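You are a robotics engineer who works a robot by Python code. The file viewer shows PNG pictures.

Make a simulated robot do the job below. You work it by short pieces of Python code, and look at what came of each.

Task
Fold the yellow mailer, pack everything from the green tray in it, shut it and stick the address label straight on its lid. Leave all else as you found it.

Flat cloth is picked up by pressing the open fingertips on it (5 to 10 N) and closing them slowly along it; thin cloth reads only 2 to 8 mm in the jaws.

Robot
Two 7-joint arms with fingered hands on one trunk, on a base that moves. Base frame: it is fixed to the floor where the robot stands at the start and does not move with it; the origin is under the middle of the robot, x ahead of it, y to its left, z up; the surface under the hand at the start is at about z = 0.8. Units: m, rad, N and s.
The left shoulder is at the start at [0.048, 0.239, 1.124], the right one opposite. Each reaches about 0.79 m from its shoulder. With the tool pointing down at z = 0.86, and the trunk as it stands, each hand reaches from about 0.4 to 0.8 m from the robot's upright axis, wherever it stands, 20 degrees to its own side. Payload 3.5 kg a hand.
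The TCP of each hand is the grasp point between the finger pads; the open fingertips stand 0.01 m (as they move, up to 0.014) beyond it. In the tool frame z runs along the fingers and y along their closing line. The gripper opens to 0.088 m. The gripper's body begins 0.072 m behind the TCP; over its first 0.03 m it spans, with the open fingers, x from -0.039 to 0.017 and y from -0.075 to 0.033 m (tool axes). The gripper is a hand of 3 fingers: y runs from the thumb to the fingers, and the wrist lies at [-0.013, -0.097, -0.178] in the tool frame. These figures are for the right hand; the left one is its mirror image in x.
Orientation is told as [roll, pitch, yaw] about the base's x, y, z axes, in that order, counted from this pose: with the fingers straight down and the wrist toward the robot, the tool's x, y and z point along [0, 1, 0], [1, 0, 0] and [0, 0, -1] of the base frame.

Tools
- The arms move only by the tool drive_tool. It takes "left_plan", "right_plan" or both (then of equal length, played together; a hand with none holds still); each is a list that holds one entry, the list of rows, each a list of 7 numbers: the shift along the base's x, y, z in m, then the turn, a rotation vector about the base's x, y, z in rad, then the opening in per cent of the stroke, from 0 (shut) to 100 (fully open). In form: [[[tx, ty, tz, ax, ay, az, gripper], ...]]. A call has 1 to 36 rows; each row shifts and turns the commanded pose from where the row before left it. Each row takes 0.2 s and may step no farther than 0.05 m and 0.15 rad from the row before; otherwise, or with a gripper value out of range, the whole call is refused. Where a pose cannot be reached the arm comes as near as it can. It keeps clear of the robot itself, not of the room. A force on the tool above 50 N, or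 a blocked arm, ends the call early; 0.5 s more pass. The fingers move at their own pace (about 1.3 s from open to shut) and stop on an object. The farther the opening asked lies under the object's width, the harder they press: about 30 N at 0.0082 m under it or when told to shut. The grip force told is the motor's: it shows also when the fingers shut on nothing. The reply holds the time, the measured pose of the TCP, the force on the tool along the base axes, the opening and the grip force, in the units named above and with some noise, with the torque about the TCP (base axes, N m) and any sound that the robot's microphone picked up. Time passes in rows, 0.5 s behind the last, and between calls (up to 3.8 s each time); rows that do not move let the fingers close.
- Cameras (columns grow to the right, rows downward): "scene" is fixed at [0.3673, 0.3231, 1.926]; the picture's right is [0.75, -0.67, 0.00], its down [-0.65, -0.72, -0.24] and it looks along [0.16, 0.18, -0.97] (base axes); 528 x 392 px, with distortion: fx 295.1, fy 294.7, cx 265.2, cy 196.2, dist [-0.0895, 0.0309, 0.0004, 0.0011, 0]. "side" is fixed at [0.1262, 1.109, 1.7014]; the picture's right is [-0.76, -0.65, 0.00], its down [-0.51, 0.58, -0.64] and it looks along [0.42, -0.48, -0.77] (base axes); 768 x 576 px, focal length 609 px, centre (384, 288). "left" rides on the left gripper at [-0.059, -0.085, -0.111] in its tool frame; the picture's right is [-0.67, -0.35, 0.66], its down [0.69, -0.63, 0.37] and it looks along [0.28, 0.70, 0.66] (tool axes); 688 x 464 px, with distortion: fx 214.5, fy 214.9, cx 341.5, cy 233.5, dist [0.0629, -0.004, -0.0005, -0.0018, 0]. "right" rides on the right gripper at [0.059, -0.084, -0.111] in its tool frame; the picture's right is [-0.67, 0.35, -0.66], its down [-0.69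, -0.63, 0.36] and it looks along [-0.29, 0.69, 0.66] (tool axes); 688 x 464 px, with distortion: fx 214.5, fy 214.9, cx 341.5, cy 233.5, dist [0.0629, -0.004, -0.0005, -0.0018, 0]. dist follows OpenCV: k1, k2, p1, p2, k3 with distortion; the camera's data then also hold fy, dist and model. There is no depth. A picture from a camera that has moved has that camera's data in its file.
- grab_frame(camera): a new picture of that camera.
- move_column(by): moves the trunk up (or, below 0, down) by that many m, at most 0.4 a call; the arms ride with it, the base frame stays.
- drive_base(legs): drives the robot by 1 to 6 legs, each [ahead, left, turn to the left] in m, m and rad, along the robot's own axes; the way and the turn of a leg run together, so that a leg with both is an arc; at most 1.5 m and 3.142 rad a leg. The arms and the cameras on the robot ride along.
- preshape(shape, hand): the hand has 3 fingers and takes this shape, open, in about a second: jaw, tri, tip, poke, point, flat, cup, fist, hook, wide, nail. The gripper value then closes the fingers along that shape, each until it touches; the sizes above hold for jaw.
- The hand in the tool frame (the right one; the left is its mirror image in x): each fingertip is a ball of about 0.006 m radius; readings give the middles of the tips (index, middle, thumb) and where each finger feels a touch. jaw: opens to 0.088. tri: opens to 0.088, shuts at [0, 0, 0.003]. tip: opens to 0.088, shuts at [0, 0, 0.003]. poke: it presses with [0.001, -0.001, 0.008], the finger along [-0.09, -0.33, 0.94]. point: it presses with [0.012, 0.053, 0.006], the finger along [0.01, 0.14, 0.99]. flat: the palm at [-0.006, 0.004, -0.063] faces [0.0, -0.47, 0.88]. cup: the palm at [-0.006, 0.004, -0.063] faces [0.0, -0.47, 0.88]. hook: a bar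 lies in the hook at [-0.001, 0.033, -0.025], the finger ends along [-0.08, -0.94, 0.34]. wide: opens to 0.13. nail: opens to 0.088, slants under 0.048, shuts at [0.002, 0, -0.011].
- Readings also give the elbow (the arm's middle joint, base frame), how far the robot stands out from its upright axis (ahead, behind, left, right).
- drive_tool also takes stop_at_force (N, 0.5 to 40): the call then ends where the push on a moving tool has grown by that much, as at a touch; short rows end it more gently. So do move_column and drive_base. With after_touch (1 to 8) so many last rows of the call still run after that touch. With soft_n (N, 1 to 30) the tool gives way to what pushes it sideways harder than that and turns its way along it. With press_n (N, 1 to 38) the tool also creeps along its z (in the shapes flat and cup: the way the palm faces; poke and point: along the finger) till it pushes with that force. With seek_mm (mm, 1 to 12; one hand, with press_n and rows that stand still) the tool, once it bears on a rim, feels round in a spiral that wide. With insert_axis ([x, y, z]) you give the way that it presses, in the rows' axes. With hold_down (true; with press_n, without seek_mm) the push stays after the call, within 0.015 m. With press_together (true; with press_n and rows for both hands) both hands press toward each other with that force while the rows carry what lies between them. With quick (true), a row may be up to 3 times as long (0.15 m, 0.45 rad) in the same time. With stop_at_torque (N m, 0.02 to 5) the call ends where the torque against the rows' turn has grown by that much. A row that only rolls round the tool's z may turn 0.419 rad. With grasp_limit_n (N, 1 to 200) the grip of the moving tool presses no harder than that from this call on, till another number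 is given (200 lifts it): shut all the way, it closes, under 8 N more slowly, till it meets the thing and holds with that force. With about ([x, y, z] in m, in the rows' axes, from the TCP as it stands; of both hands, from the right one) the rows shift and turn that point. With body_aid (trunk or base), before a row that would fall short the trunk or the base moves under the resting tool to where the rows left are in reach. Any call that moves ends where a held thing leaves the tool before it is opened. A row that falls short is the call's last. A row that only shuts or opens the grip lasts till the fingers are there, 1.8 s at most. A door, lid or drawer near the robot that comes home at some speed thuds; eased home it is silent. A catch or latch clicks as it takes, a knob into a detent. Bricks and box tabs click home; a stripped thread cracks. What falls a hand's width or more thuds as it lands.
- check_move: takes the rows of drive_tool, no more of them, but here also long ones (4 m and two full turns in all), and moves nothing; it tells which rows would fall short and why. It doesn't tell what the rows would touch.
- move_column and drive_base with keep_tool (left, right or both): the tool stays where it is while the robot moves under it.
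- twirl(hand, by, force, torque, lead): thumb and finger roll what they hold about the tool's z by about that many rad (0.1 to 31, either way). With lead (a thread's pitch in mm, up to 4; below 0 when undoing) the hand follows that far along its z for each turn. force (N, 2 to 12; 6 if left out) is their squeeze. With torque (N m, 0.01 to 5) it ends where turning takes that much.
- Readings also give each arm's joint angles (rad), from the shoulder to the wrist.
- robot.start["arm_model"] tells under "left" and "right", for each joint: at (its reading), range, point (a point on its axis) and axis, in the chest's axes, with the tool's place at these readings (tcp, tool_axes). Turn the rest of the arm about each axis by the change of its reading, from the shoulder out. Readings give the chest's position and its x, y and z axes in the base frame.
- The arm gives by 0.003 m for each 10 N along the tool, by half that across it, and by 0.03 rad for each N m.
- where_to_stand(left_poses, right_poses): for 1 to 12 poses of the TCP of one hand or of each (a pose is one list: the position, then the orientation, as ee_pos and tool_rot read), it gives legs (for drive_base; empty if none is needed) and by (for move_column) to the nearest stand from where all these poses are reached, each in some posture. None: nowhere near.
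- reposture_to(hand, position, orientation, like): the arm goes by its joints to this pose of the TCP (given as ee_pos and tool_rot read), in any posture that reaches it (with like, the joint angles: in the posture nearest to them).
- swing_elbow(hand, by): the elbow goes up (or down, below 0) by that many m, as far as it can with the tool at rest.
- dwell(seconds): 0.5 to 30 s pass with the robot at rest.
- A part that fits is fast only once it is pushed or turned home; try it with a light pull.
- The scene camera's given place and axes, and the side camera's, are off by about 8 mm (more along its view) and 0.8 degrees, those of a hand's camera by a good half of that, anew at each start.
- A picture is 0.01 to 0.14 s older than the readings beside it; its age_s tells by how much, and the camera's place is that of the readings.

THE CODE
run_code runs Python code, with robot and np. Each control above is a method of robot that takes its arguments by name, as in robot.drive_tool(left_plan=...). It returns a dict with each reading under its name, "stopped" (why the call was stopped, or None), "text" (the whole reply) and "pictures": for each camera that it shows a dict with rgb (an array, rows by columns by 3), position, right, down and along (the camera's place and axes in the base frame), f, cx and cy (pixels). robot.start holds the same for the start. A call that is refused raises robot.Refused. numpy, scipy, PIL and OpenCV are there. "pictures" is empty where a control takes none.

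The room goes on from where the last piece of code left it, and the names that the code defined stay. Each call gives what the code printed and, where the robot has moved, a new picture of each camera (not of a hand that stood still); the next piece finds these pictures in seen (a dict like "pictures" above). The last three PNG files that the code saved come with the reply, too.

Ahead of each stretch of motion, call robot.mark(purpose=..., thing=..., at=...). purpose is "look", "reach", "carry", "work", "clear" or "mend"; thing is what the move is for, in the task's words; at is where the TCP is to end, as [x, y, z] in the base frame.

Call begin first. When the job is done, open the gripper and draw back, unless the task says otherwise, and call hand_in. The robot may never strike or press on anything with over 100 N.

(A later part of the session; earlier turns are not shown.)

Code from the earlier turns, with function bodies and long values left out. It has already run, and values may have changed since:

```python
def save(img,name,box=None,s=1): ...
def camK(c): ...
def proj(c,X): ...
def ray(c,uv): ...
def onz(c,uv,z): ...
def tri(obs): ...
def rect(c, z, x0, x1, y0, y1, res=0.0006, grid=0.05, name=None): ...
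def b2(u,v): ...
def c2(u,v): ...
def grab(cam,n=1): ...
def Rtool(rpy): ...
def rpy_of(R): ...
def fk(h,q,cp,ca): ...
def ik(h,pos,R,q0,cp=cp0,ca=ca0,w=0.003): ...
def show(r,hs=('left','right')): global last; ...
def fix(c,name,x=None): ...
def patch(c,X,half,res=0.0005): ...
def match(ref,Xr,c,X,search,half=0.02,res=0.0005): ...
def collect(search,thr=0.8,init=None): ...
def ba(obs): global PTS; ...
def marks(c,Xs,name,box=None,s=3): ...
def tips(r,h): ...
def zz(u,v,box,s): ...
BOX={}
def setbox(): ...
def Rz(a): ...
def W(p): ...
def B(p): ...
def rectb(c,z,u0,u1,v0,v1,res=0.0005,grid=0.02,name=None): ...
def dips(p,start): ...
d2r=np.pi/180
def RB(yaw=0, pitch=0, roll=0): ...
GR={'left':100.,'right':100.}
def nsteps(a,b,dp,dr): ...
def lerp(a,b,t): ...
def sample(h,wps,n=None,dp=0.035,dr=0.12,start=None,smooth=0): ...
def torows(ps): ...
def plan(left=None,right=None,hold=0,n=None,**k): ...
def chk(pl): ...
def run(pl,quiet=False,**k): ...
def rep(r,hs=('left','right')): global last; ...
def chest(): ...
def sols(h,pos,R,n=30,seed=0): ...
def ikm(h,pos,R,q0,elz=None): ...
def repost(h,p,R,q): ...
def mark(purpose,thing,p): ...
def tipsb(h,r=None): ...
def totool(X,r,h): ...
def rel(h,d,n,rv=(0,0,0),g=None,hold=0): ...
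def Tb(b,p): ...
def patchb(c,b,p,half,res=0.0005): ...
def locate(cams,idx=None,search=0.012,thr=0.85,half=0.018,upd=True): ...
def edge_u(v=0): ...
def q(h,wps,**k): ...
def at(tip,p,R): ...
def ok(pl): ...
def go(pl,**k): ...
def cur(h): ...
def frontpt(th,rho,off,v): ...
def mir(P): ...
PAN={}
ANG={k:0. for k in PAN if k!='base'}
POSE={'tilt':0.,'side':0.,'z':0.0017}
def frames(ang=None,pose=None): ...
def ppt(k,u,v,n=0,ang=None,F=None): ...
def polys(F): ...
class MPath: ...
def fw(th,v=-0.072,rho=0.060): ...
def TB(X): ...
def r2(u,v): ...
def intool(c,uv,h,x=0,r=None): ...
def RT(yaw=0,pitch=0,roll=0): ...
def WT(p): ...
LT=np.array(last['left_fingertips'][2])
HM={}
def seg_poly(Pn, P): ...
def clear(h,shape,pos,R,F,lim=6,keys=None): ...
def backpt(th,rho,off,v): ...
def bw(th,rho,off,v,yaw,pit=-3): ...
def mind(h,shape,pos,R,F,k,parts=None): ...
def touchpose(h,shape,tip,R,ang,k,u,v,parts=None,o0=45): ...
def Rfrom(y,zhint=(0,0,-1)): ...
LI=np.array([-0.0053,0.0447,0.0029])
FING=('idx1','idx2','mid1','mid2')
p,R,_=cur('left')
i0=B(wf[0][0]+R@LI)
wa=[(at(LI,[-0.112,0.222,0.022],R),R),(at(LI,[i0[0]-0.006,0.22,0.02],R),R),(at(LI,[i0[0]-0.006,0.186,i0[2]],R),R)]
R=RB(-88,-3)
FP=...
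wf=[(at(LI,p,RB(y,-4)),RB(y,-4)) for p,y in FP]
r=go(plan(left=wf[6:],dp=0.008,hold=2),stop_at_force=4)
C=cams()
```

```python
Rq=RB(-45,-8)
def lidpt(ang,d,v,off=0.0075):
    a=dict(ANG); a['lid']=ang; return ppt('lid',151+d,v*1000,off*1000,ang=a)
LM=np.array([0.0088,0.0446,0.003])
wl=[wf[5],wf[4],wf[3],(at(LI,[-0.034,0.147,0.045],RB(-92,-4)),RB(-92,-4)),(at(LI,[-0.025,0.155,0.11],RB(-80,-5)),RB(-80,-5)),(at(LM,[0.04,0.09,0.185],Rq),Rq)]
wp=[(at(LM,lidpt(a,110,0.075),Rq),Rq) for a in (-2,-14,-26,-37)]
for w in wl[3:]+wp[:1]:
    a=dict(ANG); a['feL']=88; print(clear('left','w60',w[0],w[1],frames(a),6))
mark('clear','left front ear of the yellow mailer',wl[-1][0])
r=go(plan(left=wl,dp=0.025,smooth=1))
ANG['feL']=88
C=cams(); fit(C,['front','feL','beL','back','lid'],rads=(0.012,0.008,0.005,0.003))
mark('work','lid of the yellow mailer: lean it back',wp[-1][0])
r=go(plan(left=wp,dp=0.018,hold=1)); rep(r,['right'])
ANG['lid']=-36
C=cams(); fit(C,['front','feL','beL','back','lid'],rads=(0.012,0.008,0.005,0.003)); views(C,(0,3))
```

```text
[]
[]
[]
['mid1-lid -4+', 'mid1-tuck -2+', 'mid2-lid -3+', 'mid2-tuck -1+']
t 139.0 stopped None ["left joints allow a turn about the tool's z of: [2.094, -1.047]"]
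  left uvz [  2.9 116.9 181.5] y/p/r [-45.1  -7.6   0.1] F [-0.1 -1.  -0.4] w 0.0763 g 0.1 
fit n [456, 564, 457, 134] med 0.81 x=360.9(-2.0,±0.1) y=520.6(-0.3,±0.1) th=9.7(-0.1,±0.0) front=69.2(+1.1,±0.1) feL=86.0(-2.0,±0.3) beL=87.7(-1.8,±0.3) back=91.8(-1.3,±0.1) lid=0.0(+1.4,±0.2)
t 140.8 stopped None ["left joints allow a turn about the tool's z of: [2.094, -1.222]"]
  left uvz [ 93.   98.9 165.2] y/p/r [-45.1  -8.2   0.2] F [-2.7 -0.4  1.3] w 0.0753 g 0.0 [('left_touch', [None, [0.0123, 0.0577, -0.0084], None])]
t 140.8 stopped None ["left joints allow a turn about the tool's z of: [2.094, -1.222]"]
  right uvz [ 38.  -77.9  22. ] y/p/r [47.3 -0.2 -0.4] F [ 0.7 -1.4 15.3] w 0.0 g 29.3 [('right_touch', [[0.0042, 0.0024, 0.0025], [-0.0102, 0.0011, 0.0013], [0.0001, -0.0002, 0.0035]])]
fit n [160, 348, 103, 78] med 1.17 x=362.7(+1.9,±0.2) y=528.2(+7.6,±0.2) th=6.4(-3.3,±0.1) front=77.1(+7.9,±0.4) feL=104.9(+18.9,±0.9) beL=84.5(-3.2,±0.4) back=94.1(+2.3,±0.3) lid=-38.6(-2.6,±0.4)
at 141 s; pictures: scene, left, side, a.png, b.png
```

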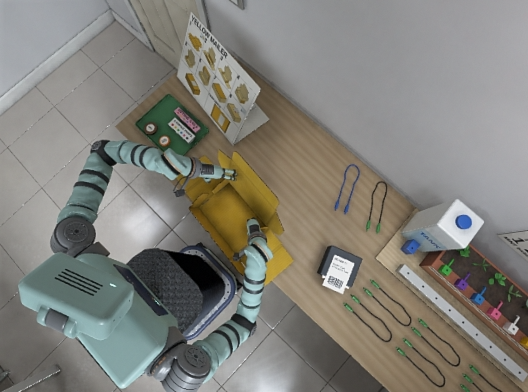

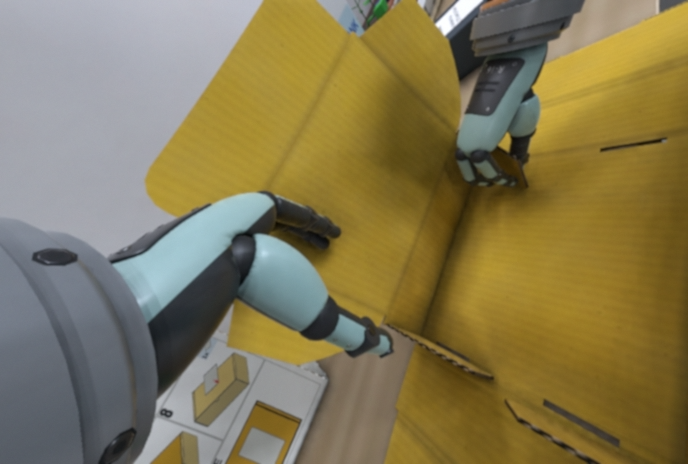

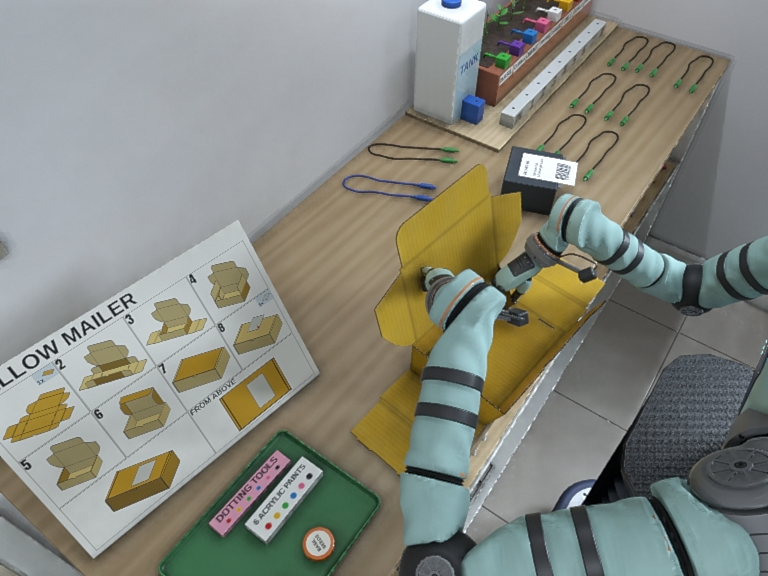

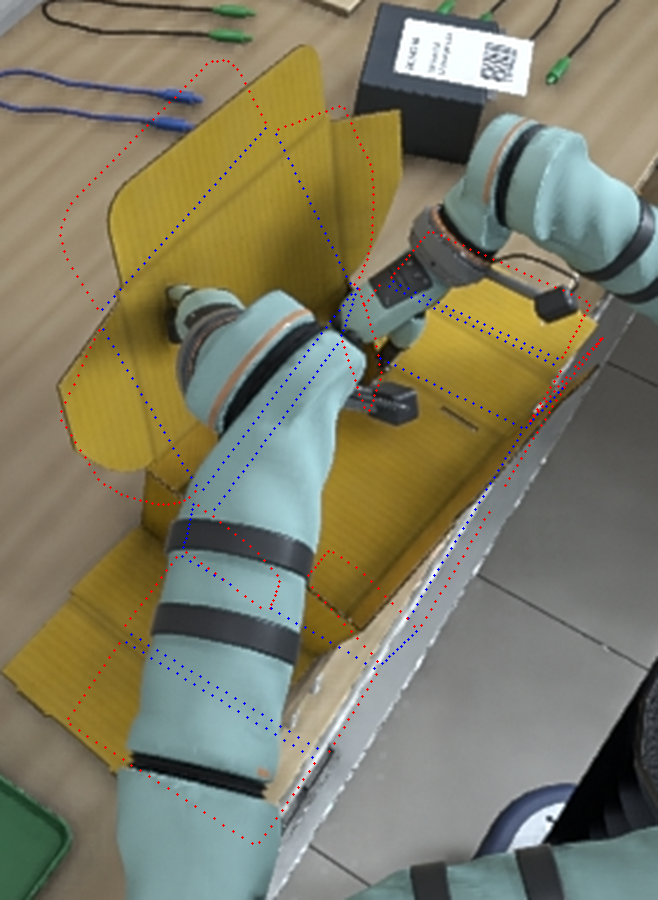

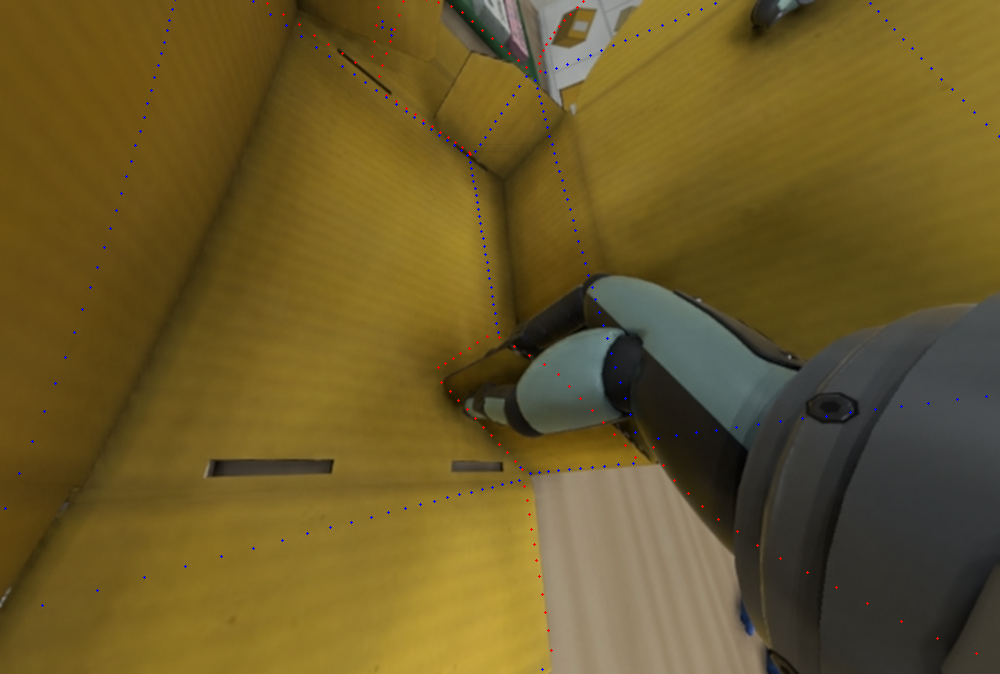

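```python
import inspect
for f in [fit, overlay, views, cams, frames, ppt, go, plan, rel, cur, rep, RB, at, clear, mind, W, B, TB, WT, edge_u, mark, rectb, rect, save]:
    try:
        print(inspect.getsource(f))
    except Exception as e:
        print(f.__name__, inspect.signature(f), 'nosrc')
print(BOX, ANG, POSE, GR)
C=cams()
for i,c in enumerate(C): print(i,c['rgb'].shape)
from PIL import Image
Image.fromarray(C[0]['rgb']).resize((1536,1152),Image.LANCZOS).save('s.png')
Image.fromarray(C[1]['rgb']).resize((1584,1176),Image.LANCZOS).save('t.png')
```

```text
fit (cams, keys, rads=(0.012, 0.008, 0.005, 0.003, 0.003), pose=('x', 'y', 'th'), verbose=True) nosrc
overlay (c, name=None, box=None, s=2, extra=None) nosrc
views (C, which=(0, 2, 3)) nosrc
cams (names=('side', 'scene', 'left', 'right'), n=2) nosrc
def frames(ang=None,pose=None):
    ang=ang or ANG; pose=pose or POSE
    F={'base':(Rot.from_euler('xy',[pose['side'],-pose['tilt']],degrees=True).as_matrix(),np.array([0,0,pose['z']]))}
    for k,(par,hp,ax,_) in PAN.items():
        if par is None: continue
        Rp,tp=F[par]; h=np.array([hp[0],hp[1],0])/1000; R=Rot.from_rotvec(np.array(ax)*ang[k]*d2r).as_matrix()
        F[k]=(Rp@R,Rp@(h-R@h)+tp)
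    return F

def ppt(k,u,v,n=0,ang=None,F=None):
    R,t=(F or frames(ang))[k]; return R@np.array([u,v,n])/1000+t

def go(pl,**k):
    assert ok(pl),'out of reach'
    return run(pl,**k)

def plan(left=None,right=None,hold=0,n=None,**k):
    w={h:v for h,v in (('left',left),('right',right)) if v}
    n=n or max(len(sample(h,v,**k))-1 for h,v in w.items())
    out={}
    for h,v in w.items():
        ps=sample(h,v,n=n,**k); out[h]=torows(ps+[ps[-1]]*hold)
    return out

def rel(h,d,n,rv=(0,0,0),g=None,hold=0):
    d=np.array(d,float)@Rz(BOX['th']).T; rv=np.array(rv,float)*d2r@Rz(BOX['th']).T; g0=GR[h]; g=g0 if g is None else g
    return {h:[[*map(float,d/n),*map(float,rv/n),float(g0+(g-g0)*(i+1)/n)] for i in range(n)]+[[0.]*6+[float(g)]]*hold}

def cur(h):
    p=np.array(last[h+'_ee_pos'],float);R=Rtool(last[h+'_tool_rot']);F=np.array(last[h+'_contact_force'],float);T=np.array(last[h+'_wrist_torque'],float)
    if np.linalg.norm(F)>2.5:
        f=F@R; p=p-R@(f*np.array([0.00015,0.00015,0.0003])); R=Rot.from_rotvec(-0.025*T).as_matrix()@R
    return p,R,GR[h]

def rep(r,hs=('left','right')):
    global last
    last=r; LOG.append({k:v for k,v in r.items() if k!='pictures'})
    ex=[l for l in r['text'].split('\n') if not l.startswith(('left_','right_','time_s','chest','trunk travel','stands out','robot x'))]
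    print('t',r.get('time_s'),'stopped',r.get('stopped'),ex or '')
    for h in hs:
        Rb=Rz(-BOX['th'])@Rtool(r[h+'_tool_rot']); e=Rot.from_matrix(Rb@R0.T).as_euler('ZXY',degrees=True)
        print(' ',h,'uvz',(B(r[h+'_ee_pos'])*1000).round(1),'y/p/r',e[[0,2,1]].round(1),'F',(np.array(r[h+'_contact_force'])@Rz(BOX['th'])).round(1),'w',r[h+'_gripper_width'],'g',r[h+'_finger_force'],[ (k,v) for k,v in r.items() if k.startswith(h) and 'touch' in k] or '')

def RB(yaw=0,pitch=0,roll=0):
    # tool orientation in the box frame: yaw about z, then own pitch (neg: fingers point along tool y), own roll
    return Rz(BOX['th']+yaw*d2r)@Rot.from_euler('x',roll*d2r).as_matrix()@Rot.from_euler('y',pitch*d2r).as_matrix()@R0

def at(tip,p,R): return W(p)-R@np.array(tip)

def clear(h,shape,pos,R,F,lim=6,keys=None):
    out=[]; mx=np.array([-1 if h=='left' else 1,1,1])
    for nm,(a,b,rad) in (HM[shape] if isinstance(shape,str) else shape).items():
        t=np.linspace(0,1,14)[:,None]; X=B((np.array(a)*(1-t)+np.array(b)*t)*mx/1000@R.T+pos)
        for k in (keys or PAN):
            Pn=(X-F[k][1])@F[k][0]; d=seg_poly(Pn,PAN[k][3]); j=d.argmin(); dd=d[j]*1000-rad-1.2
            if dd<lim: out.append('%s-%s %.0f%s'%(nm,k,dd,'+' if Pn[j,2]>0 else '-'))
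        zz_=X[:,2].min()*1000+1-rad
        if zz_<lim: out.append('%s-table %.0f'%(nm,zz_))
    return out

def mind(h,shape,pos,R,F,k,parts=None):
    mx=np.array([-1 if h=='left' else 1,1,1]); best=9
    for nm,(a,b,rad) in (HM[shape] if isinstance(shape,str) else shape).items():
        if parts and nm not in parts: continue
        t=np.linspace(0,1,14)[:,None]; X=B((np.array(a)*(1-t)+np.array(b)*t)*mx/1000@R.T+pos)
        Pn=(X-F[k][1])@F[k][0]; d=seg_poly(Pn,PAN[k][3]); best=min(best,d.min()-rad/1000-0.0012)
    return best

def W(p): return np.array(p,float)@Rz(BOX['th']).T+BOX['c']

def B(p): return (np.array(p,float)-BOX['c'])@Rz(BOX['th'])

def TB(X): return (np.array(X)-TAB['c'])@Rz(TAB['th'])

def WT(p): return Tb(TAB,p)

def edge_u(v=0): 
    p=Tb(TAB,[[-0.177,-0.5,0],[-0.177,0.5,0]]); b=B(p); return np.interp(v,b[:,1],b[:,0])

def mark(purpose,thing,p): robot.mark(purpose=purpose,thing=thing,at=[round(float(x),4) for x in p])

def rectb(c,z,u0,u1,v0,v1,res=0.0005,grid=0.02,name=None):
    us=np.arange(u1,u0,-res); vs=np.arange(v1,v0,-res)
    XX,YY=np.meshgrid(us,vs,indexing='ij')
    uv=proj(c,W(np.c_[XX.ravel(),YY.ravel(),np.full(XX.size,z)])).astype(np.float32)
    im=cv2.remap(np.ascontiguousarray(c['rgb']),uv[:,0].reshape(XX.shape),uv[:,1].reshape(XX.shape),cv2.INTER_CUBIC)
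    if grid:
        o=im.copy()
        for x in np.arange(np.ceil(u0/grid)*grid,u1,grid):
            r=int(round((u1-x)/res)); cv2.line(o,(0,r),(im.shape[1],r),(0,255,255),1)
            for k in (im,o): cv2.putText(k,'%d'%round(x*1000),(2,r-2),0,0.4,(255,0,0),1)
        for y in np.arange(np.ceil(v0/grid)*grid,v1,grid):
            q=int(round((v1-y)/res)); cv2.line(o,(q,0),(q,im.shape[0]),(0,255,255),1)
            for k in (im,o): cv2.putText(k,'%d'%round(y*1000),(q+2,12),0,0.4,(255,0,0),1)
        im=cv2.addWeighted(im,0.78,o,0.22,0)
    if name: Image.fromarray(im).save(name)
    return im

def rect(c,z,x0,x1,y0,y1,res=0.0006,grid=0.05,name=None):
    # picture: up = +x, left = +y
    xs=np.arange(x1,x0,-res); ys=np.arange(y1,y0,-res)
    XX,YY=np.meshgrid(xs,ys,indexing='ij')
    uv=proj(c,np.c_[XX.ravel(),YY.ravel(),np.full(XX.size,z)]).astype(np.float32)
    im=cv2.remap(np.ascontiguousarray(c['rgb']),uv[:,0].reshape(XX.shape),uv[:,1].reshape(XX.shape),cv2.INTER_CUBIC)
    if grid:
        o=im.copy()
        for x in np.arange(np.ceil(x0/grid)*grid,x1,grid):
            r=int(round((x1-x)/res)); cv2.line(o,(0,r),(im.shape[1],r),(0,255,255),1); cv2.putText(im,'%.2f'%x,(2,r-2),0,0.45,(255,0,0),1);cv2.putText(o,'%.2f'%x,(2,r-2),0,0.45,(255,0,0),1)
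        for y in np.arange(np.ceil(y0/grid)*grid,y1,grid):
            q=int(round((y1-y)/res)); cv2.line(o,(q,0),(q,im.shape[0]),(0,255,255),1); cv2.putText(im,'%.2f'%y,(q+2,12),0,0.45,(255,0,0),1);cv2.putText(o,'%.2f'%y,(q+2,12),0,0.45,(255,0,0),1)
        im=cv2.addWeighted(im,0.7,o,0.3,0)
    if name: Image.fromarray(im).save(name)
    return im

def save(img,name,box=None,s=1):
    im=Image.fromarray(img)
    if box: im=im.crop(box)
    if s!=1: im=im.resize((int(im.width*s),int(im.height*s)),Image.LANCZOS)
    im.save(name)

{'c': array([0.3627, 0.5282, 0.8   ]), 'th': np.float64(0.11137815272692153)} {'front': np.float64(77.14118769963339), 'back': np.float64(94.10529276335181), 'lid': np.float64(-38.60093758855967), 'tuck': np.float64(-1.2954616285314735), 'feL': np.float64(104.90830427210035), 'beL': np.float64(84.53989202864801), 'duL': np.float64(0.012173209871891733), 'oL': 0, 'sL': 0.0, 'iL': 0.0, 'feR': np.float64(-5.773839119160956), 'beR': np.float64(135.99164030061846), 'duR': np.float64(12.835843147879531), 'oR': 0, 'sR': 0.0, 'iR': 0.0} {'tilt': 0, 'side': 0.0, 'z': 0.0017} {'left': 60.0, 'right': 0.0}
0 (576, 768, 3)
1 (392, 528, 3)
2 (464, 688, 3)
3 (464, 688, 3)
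at 141 s; pictures: s.png, t.png
```

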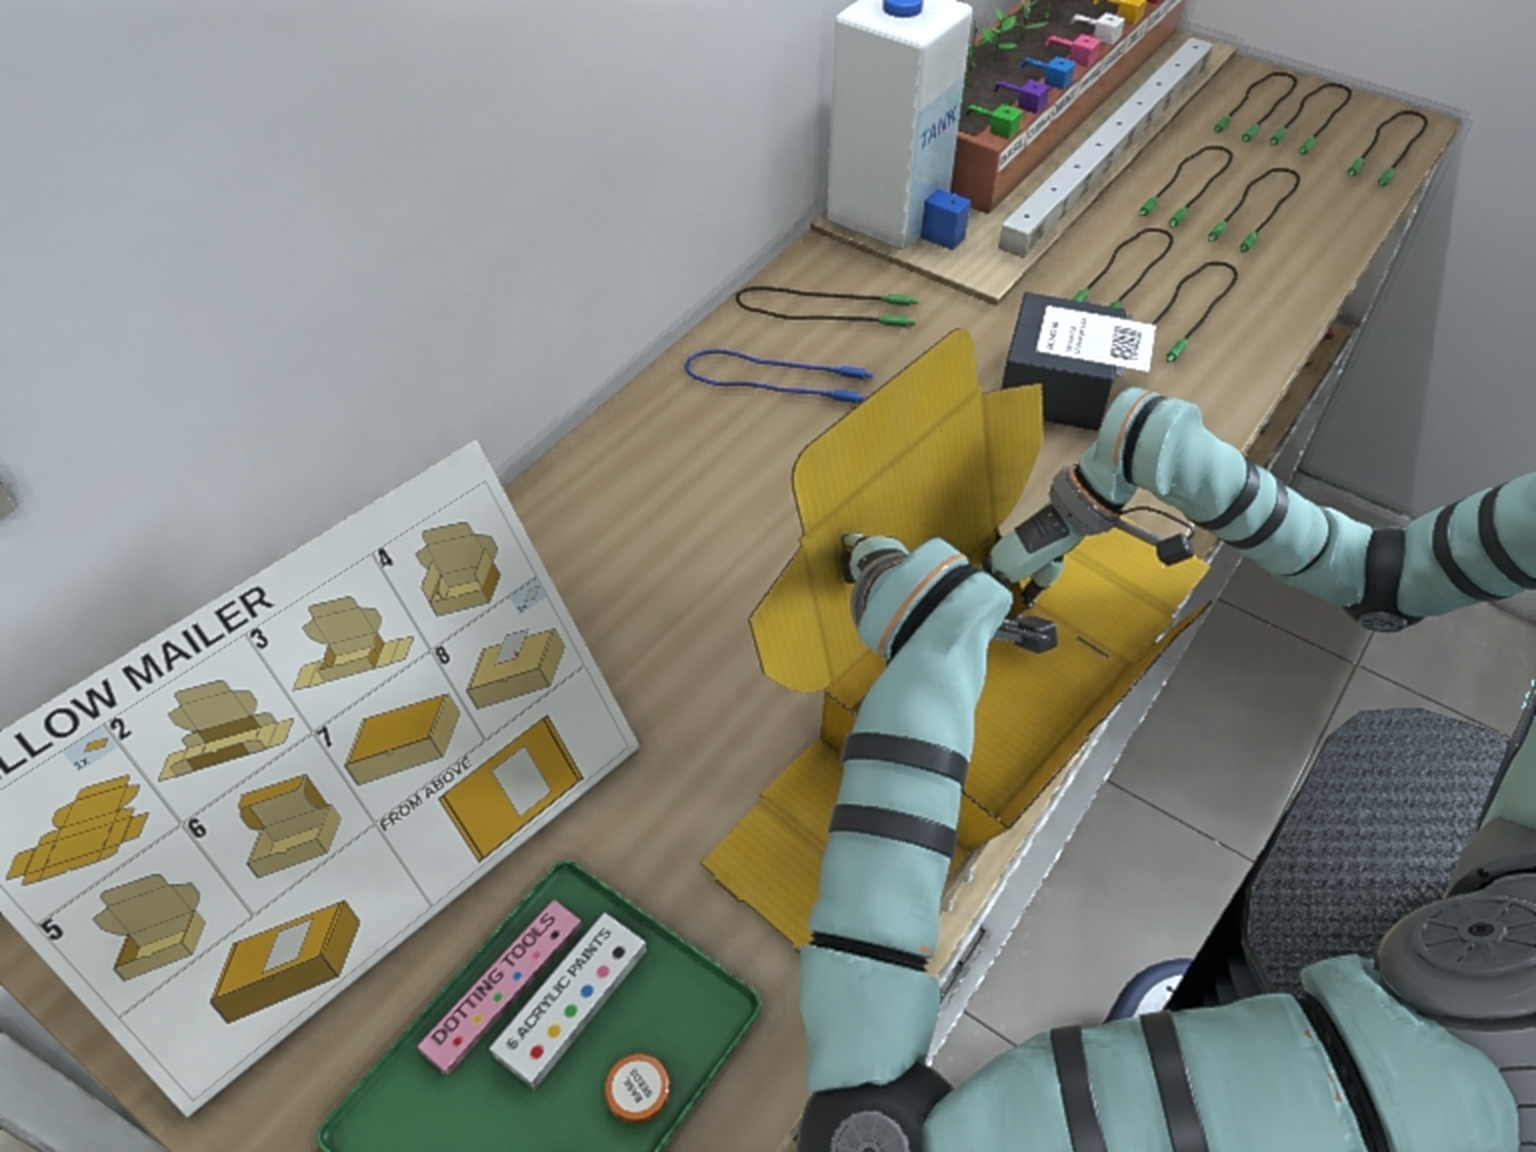

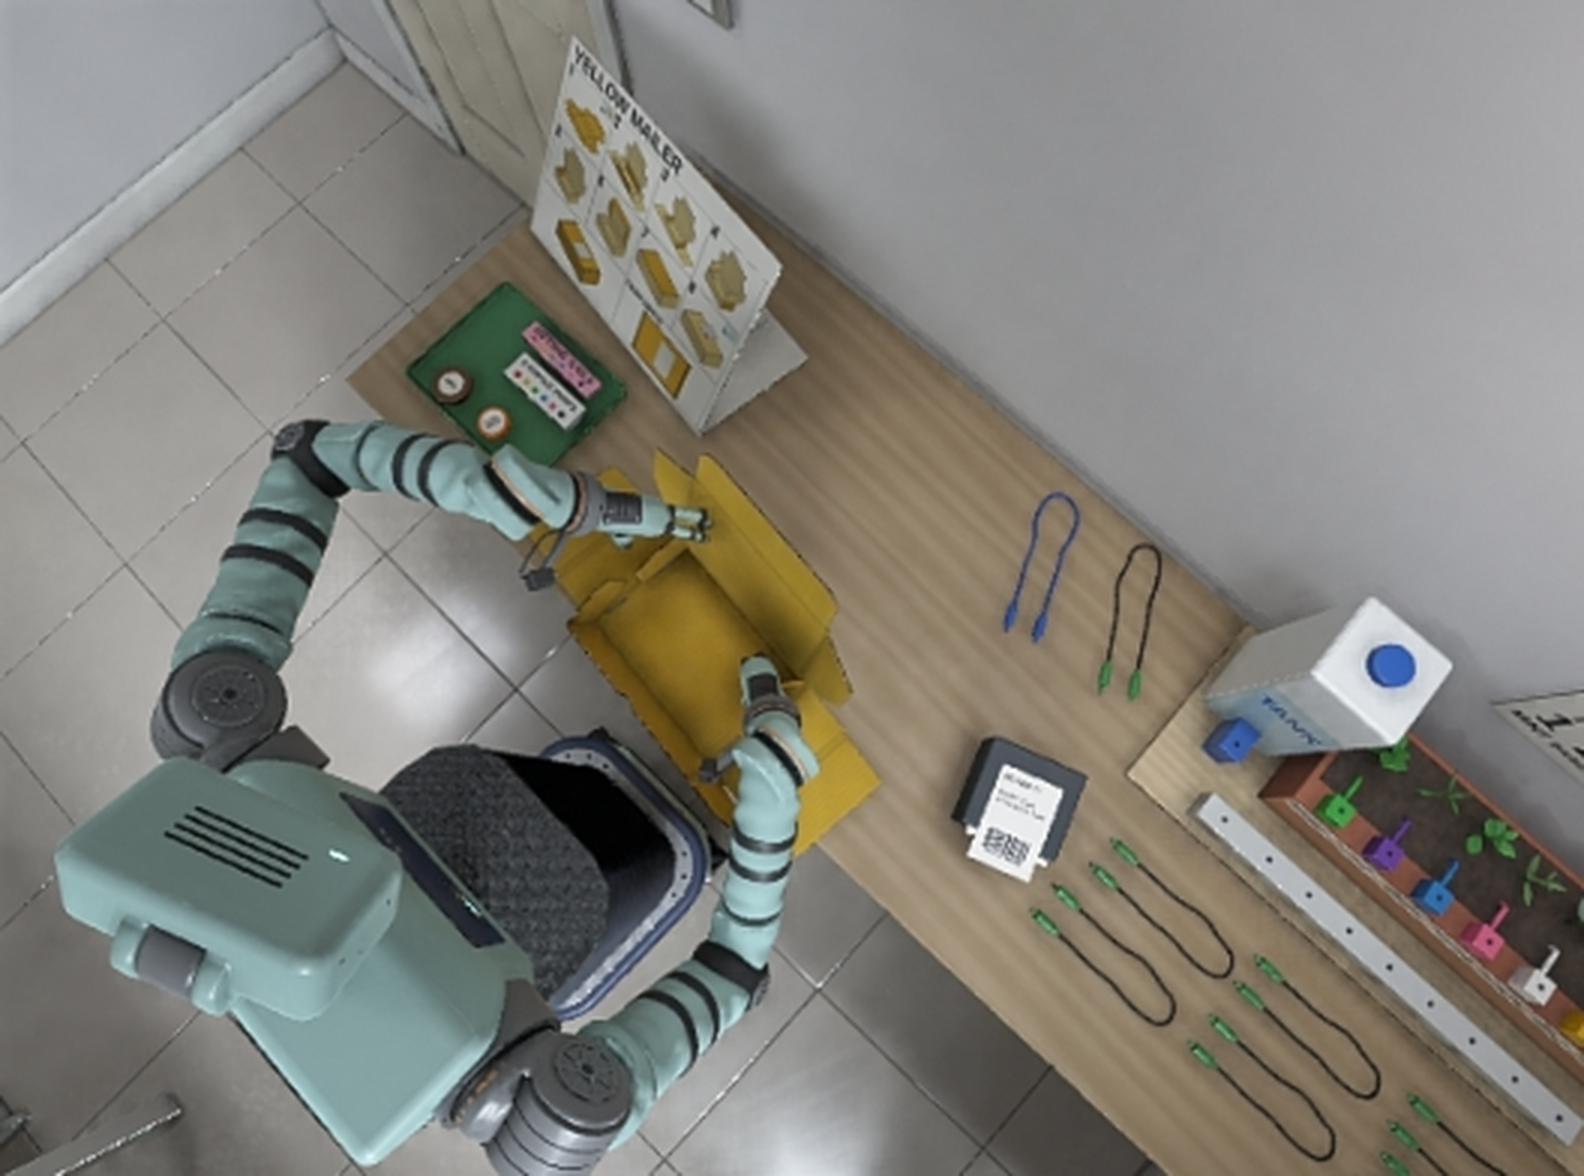

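```python
BOX0={'c':np.array([0.3609,0.5206,0.8]),'th':9.7*d2r}
def setrot(dth,piv=(0.0785,-0.12,0)):
    BOX['c']=BOX0['c'].copy(); BOX['th']=BOX0['th']
    P=W(piv); BOX['th']=BOX0['th']+dth*d2r; BOX['c']=P-Rz(BOX['th'])@np.array(piv)
setrot(-13)
ANG.update(front=69.2,feL=86,beL=87.7,back=92,lid=-22,beR=122,duR=12.8,duL=0,tuck=0,feR=-5)
print(PAN)
views(C,(0,1,2))
```

```text
{'base': (None, None, None, [(-80, 123), (78.5, 123), (78.5, -123), (-80, -123)]), 'front': ('base', (-80, 0), (0, 1, 0), [(-80, 120), (-152.5, 120), (-152.5, 10), (-146, 8), (-142.5, 0), (-146, -8), (-152.5, -10), (-152.5, -120), (-80, -120)]), 'back': ('base', (78.5, 0), (0, -1, 0), [(78.5, 120), (151, 120), (151, -120), (78.5, -120)]), 'lid': ('back', (151, 0), (0, -1, 0), [(151, 112), (306, 112), (306, -112), (151, -112)]), 'tuck': ('lid', (306, 0), (0, -1, 0), [(306, 107.5), (352, 107.5), (366, 101), (374, 85), (374, -85), (366, -101), (352, -107.5), (306, -107.5)]), 'feL': ('front', (0, 120), (1, 0, 0), [(-83, 120), (-83, 192), (-87, 196), (-135.5, 196), (-147, 172), (-151, 120)]), 'beL': ('back', (0, 120), (1, 0, 0), [(83, 120), (83, 192), (87, 196), (134, 196), (146, 172), (149.5, 120)]), 'duL': ('lid', (0, 112), (1, 0, 0), [(155, 112), (157, 125), (165, 138), (176, 149), (200, 166), (221, 176), (278, 176), (299, 112)]), 'oL': ('base', (0, 123), (1, 0, 0), [(-81, 123), (-81, 196), (80, 196), (80, 123)]), 'sL': ('oL', (0, 196), (1, 0, 0), [(-77, 196), (-77, 203), (76, 203), (76, 196)]), 'iL': ('sL', (0, 203), (1, 0, 0), [(-77, 203), (-73.5, 274.5), (73, 274.5), (76, 203)]), 'feR': ('front', (0, -120), (-1, 0, 0), [(-83, -120), (-83, -192), (-87, -196), (-135.5, -196), (-147, -172), (-151, -120)]), 'beR': ('back', (0, -120), (-1, 0, 0), [(83, -120), (83, -192), (87, -196), (134, -196), (146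, -172), (149.5, -120)]), 'duR': ('lid', (0, -112), (-1, 0, 0), [(155, -112), (157, -125), (165, -138), (176, -149), (200, -166), (221, -176), (278, -176), (299, -112)]), 'oR': ('base', (0, -123), (-1, 0, 0), [(-81, -123), (-81, -196), (80, -196), (80, -123)]), 'sR': ('oR', (0, -196), (-1, 0, 0), [(-77, -196), (-77, -203), (76, -203), (76, -196)]), 'iR': ('sR', (0, -203), (-1, 0, 0), [(-77, -203), (-73.5, -274.5), (73, -274.5), (76, -203)])}
at 141 s; pictures: a.png, b.png, c.png
```

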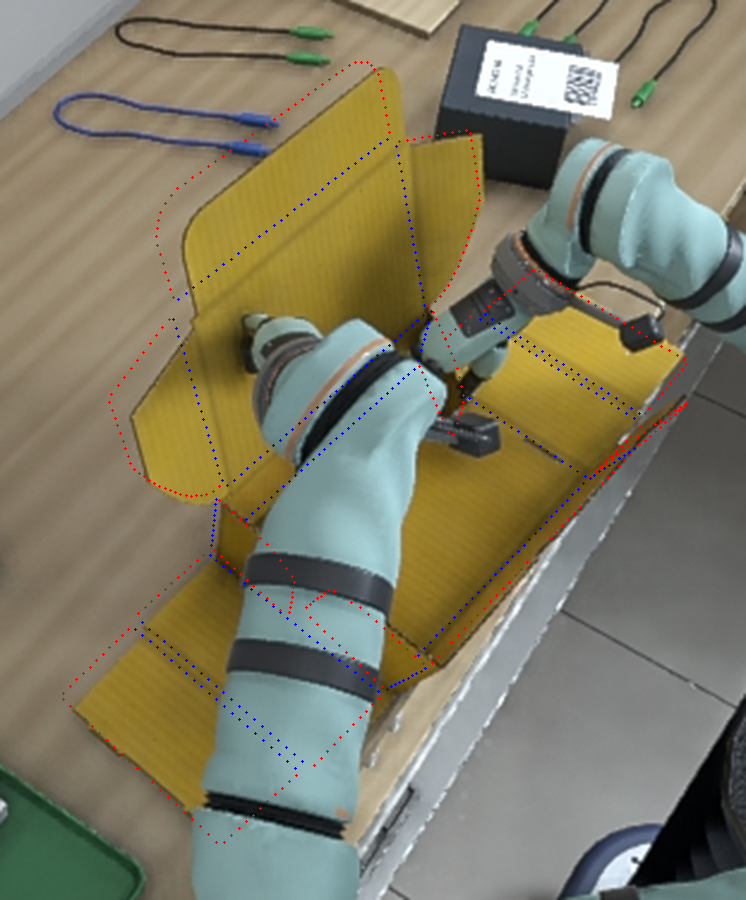

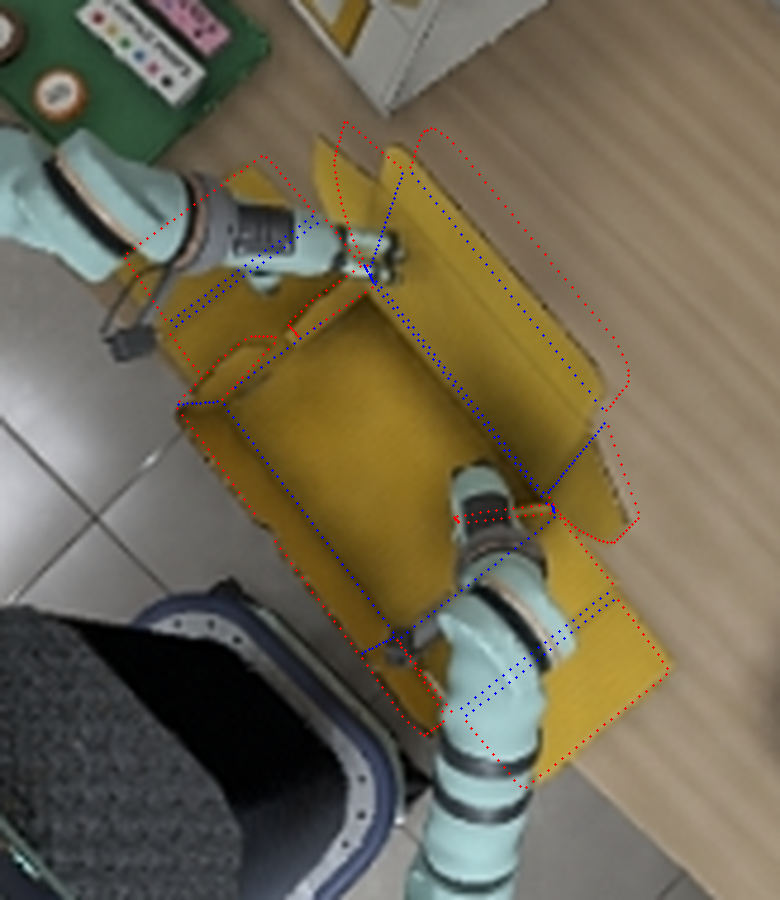

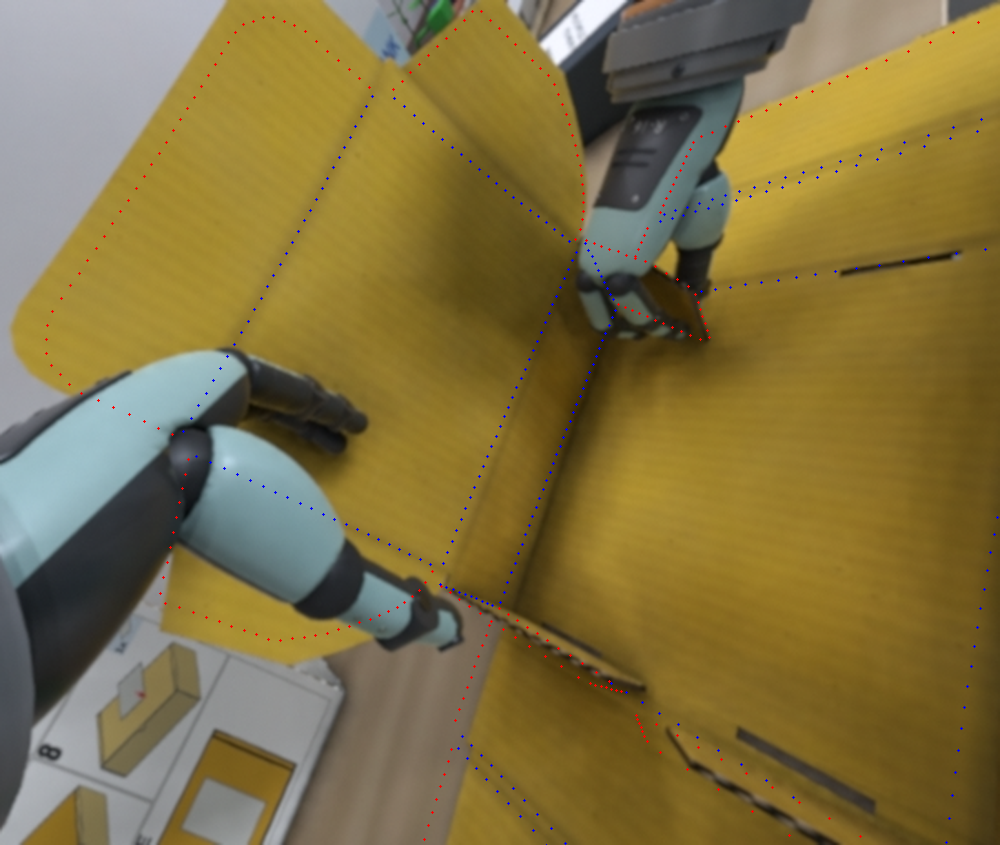

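```python
setrot(-11); ANG.update(lid=-17)
fit(C,['front','back','lid','feL','beL','duR','duL','tuck','feR'],rads=(0.008,0.005,0.003,0.003))
print(BOX,ANG)
views(C,(0,1,2))
print([ (v,round(edge_u(v/1000)*1000)) for v in (275,123,0,-123,-275)])
rep(last)
```

```text
fit n [477, 523, 266, 197] med 0.7 x=384.2(+1.4,±0.1) y=538.3(+1.0,±0.1) th=-1.2(+0.1,±0.0) front=69.3(+0.1,±0.2) back=92.7(+0.7,±0.2) lid=-17.4(-0.4,±0.2) feL=86.7(+0.7,±0.2) beL=91.9(+4.2,±0.2) duR=15.6(+2.8,±0.4) duL=0.1(+0.1,±0.4) tuck=-0.8(-0.8,±0.4) feR=-8.0(-3.0,±0.7)
{'c': array([0.3842, 0.5383, 0.8   ]), 'th': np.float64(-0.020284530058697854)} {'front': np.float64(69.34956999740179), 'back': np.float64(92.67862557544028), 'lid': np.float64(-17.390816758183888), 'tuck': np.float64(-0.812785331625169), 'feL': np.float64(86.68020620963892), 'beL': np.float64(91.93403719756294), 'duL': np.float64(0.13203394222632195), 'oL': 0, 'sL': 0.0, 'iL': 0.0, 'feR': np.float64(-7.95814652726304), 'beR': 122, 'duR': np.float64(15.616791678553128), 'oR': 0, 'sR': 0.0, 'iR': 0.0}
[(275, -103), (123, -85), (0, -71), (-123, -57), (-275, -39)]
t 140.8 stopped None ["left joints allow a turn about the tool's z of: [2.094, -1.222]"]
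  left uvz [ 49.7  96.6 165.2] y/p/r [-34.2  -8.2   0.2] F [-2.6 -1.   1.3] w 0.0753 g 0.0 [('left_touch', [None, [0.0123, 0.0577, -0.0084], None])]
  right uvz [ 29.1 -87.5  22. ] y/p/r [58.2 -0.2 -0.4] F [ 0.9 -1.3 15.3] w 0.0 g 29.3 [('right_touch', [[0.0042, 0.0024, 0.0025], [-0.0102, 0.0011, 0.0013], [0.0001, -0.0002, 0.0035]])]
at 141 s; pictures: a.png, b.png, c.png
```

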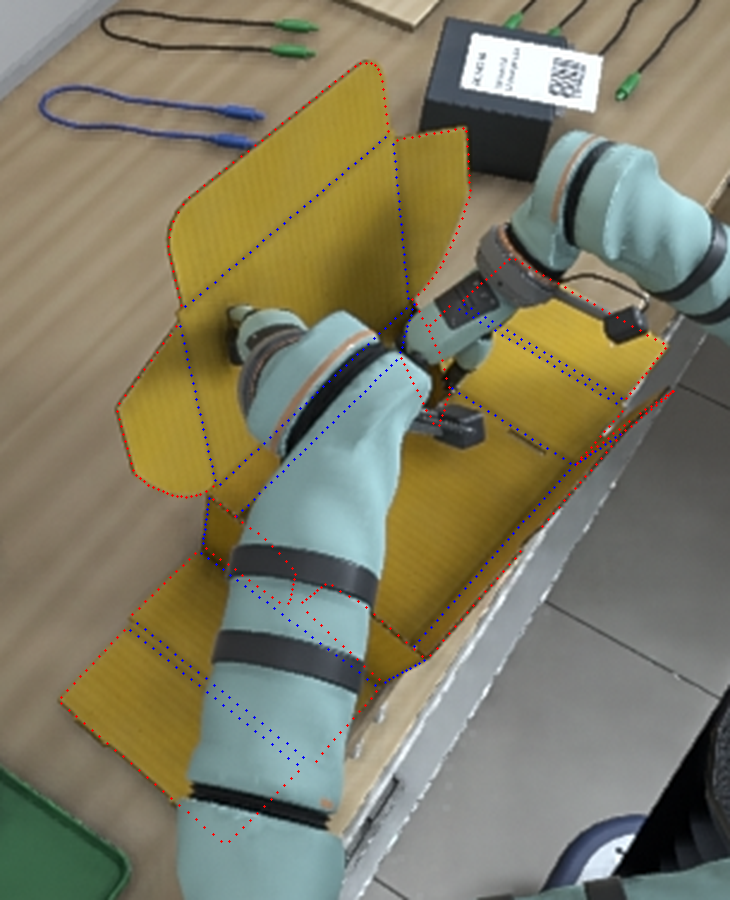

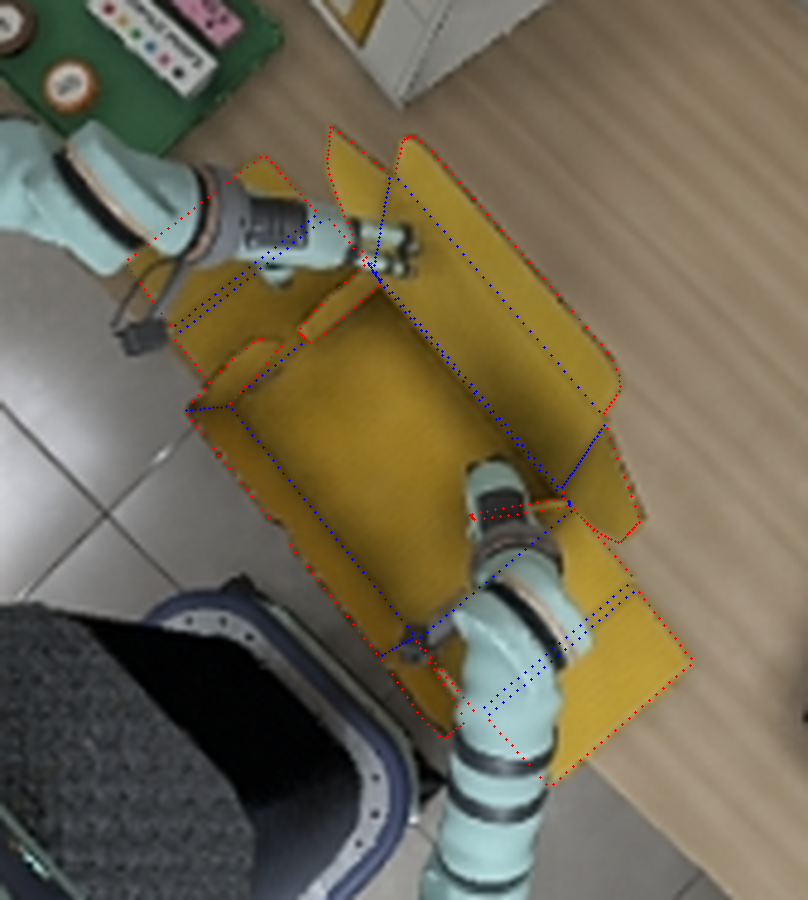

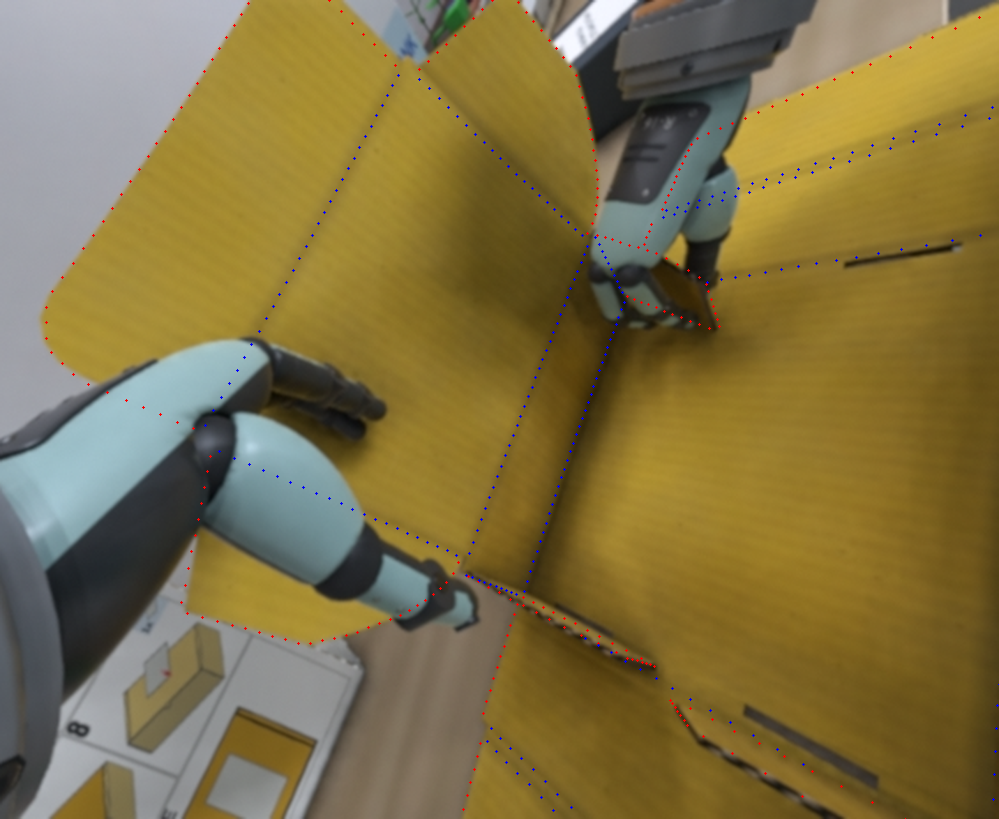

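```python
print(HM['w60']); print(HM['jaw'](88)); print(HM['jaw'](10)); print(LI,LM,LT)
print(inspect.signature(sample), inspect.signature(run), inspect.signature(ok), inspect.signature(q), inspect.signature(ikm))
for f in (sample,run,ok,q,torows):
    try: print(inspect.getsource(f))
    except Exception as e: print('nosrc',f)
print(last['text'])
```

```text
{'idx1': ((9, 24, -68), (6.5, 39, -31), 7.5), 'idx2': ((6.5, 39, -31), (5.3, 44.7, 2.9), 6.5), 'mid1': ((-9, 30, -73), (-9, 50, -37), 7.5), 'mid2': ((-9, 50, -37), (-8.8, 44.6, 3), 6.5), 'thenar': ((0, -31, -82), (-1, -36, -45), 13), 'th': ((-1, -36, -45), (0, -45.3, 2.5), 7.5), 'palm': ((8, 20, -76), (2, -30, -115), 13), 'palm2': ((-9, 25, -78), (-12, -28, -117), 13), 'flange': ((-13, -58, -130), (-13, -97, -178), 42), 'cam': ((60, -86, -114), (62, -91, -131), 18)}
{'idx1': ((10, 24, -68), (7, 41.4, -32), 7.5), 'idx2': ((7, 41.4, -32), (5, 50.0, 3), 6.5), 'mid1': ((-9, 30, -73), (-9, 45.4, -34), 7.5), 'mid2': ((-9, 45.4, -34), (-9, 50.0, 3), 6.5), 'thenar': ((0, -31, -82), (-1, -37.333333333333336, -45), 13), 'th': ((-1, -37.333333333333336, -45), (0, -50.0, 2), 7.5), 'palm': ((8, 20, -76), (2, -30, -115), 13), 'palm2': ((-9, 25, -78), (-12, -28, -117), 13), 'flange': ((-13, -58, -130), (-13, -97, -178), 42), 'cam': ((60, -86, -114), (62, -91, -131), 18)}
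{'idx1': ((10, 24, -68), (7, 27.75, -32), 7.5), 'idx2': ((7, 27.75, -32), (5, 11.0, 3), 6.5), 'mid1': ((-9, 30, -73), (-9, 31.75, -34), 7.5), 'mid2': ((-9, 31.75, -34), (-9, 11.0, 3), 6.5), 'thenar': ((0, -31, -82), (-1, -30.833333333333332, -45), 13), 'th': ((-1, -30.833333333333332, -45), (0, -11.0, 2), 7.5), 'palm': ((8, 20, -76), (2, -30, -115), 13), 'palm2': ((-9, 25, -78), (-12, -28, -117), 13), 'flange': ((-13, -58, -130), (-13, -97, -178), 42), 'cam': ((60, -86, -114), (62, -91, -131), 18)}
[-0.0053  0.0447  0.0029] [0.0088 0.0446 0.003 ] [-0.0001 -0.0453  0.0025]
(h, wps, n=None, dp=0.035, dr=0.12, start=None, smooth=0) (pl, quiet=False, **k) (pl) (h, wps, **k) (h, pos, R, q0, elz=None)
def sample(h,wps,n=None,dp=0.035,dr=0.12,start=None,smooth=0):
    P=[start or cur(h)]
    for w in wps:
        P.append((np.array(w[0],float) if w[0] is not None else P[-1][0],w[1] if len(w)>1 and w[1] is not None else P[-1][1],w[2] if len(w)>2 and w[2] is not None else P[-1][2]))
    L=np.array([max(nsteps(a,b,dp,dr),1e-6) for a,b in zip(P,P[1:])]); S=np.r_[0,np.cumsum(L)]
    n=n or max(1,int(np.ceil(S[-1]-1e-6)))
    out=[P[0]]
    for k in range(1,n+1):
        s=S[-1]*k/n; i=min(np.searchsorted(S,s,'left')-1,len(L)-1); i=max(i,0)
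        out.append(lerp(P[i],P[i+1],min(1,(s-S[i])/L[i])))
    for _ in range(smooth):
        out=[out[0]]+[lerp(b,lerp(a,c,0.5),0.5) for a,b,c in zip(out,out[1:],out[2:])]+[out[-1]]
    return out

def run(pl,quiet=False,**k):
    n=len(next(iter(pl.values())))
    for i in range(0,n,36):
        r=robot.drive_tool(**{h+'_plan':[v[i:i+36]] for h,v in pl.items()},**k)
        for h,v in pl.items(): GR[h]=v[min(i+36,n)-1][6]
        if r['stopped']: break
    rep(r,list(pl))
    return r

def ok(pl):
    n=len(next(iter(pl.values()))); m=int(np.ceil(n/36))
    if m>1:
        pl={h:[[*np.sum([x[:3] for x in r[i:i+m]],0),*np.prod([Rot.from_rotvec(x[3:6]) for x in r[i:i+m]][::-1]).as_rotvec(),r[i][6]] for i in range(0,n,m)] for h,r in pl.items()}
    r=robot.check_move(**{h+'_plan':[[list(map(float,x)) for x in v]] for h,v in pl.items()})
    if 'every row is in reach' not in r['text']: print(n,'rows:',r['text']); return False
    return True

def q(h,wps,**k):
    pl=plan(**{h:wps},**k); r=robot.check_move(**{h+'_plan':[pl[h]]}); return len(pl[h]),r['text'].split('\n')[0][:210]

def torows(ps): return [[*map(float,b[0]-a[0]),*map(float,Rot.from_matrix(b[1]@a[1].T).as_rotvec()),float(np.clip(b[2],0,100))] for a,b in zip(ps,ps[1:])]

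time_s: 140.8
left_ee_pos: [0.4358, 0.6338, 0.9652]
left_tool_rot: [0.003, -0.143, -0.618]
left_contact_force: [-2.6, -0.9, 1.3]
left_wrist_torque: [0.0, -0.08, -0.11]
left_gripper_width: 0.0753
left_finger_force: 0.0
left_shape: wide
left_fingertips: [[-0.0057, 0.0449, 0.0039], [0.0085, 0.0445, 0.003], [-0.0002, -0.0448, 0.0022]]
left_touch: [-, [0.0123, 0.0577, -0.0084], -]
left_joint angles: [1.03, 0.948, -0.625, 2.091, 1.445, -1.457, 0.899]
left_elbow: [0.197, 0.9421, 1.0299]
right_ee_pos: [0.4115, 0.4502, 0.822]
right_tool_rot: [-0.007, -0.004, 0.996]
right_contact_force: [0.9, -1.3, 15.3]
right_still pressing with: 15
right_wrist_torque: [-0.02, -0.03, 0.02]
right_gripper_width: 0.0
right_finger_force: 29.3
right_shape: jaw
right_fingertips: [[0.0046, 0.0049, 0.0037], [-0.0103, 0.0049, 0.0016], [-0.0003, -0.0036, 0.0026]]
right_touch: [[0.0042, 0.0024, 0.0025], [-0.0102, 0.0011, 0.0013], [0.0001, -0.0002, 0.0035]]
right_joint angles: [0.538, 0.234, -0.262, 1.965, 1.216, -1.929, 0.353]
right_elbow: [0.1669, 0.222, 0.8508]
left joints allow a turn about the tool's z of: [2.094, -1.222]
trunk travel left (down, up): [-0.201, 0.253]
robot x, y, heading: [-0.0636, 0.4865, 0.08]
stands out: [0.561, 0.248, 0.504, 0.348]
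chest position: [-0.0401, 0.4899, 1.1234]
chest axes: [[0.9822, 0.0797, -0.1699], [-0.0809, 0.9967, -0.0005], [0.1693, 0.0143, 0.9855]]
at 141 s; pictures: none, as the robot has not moved
```

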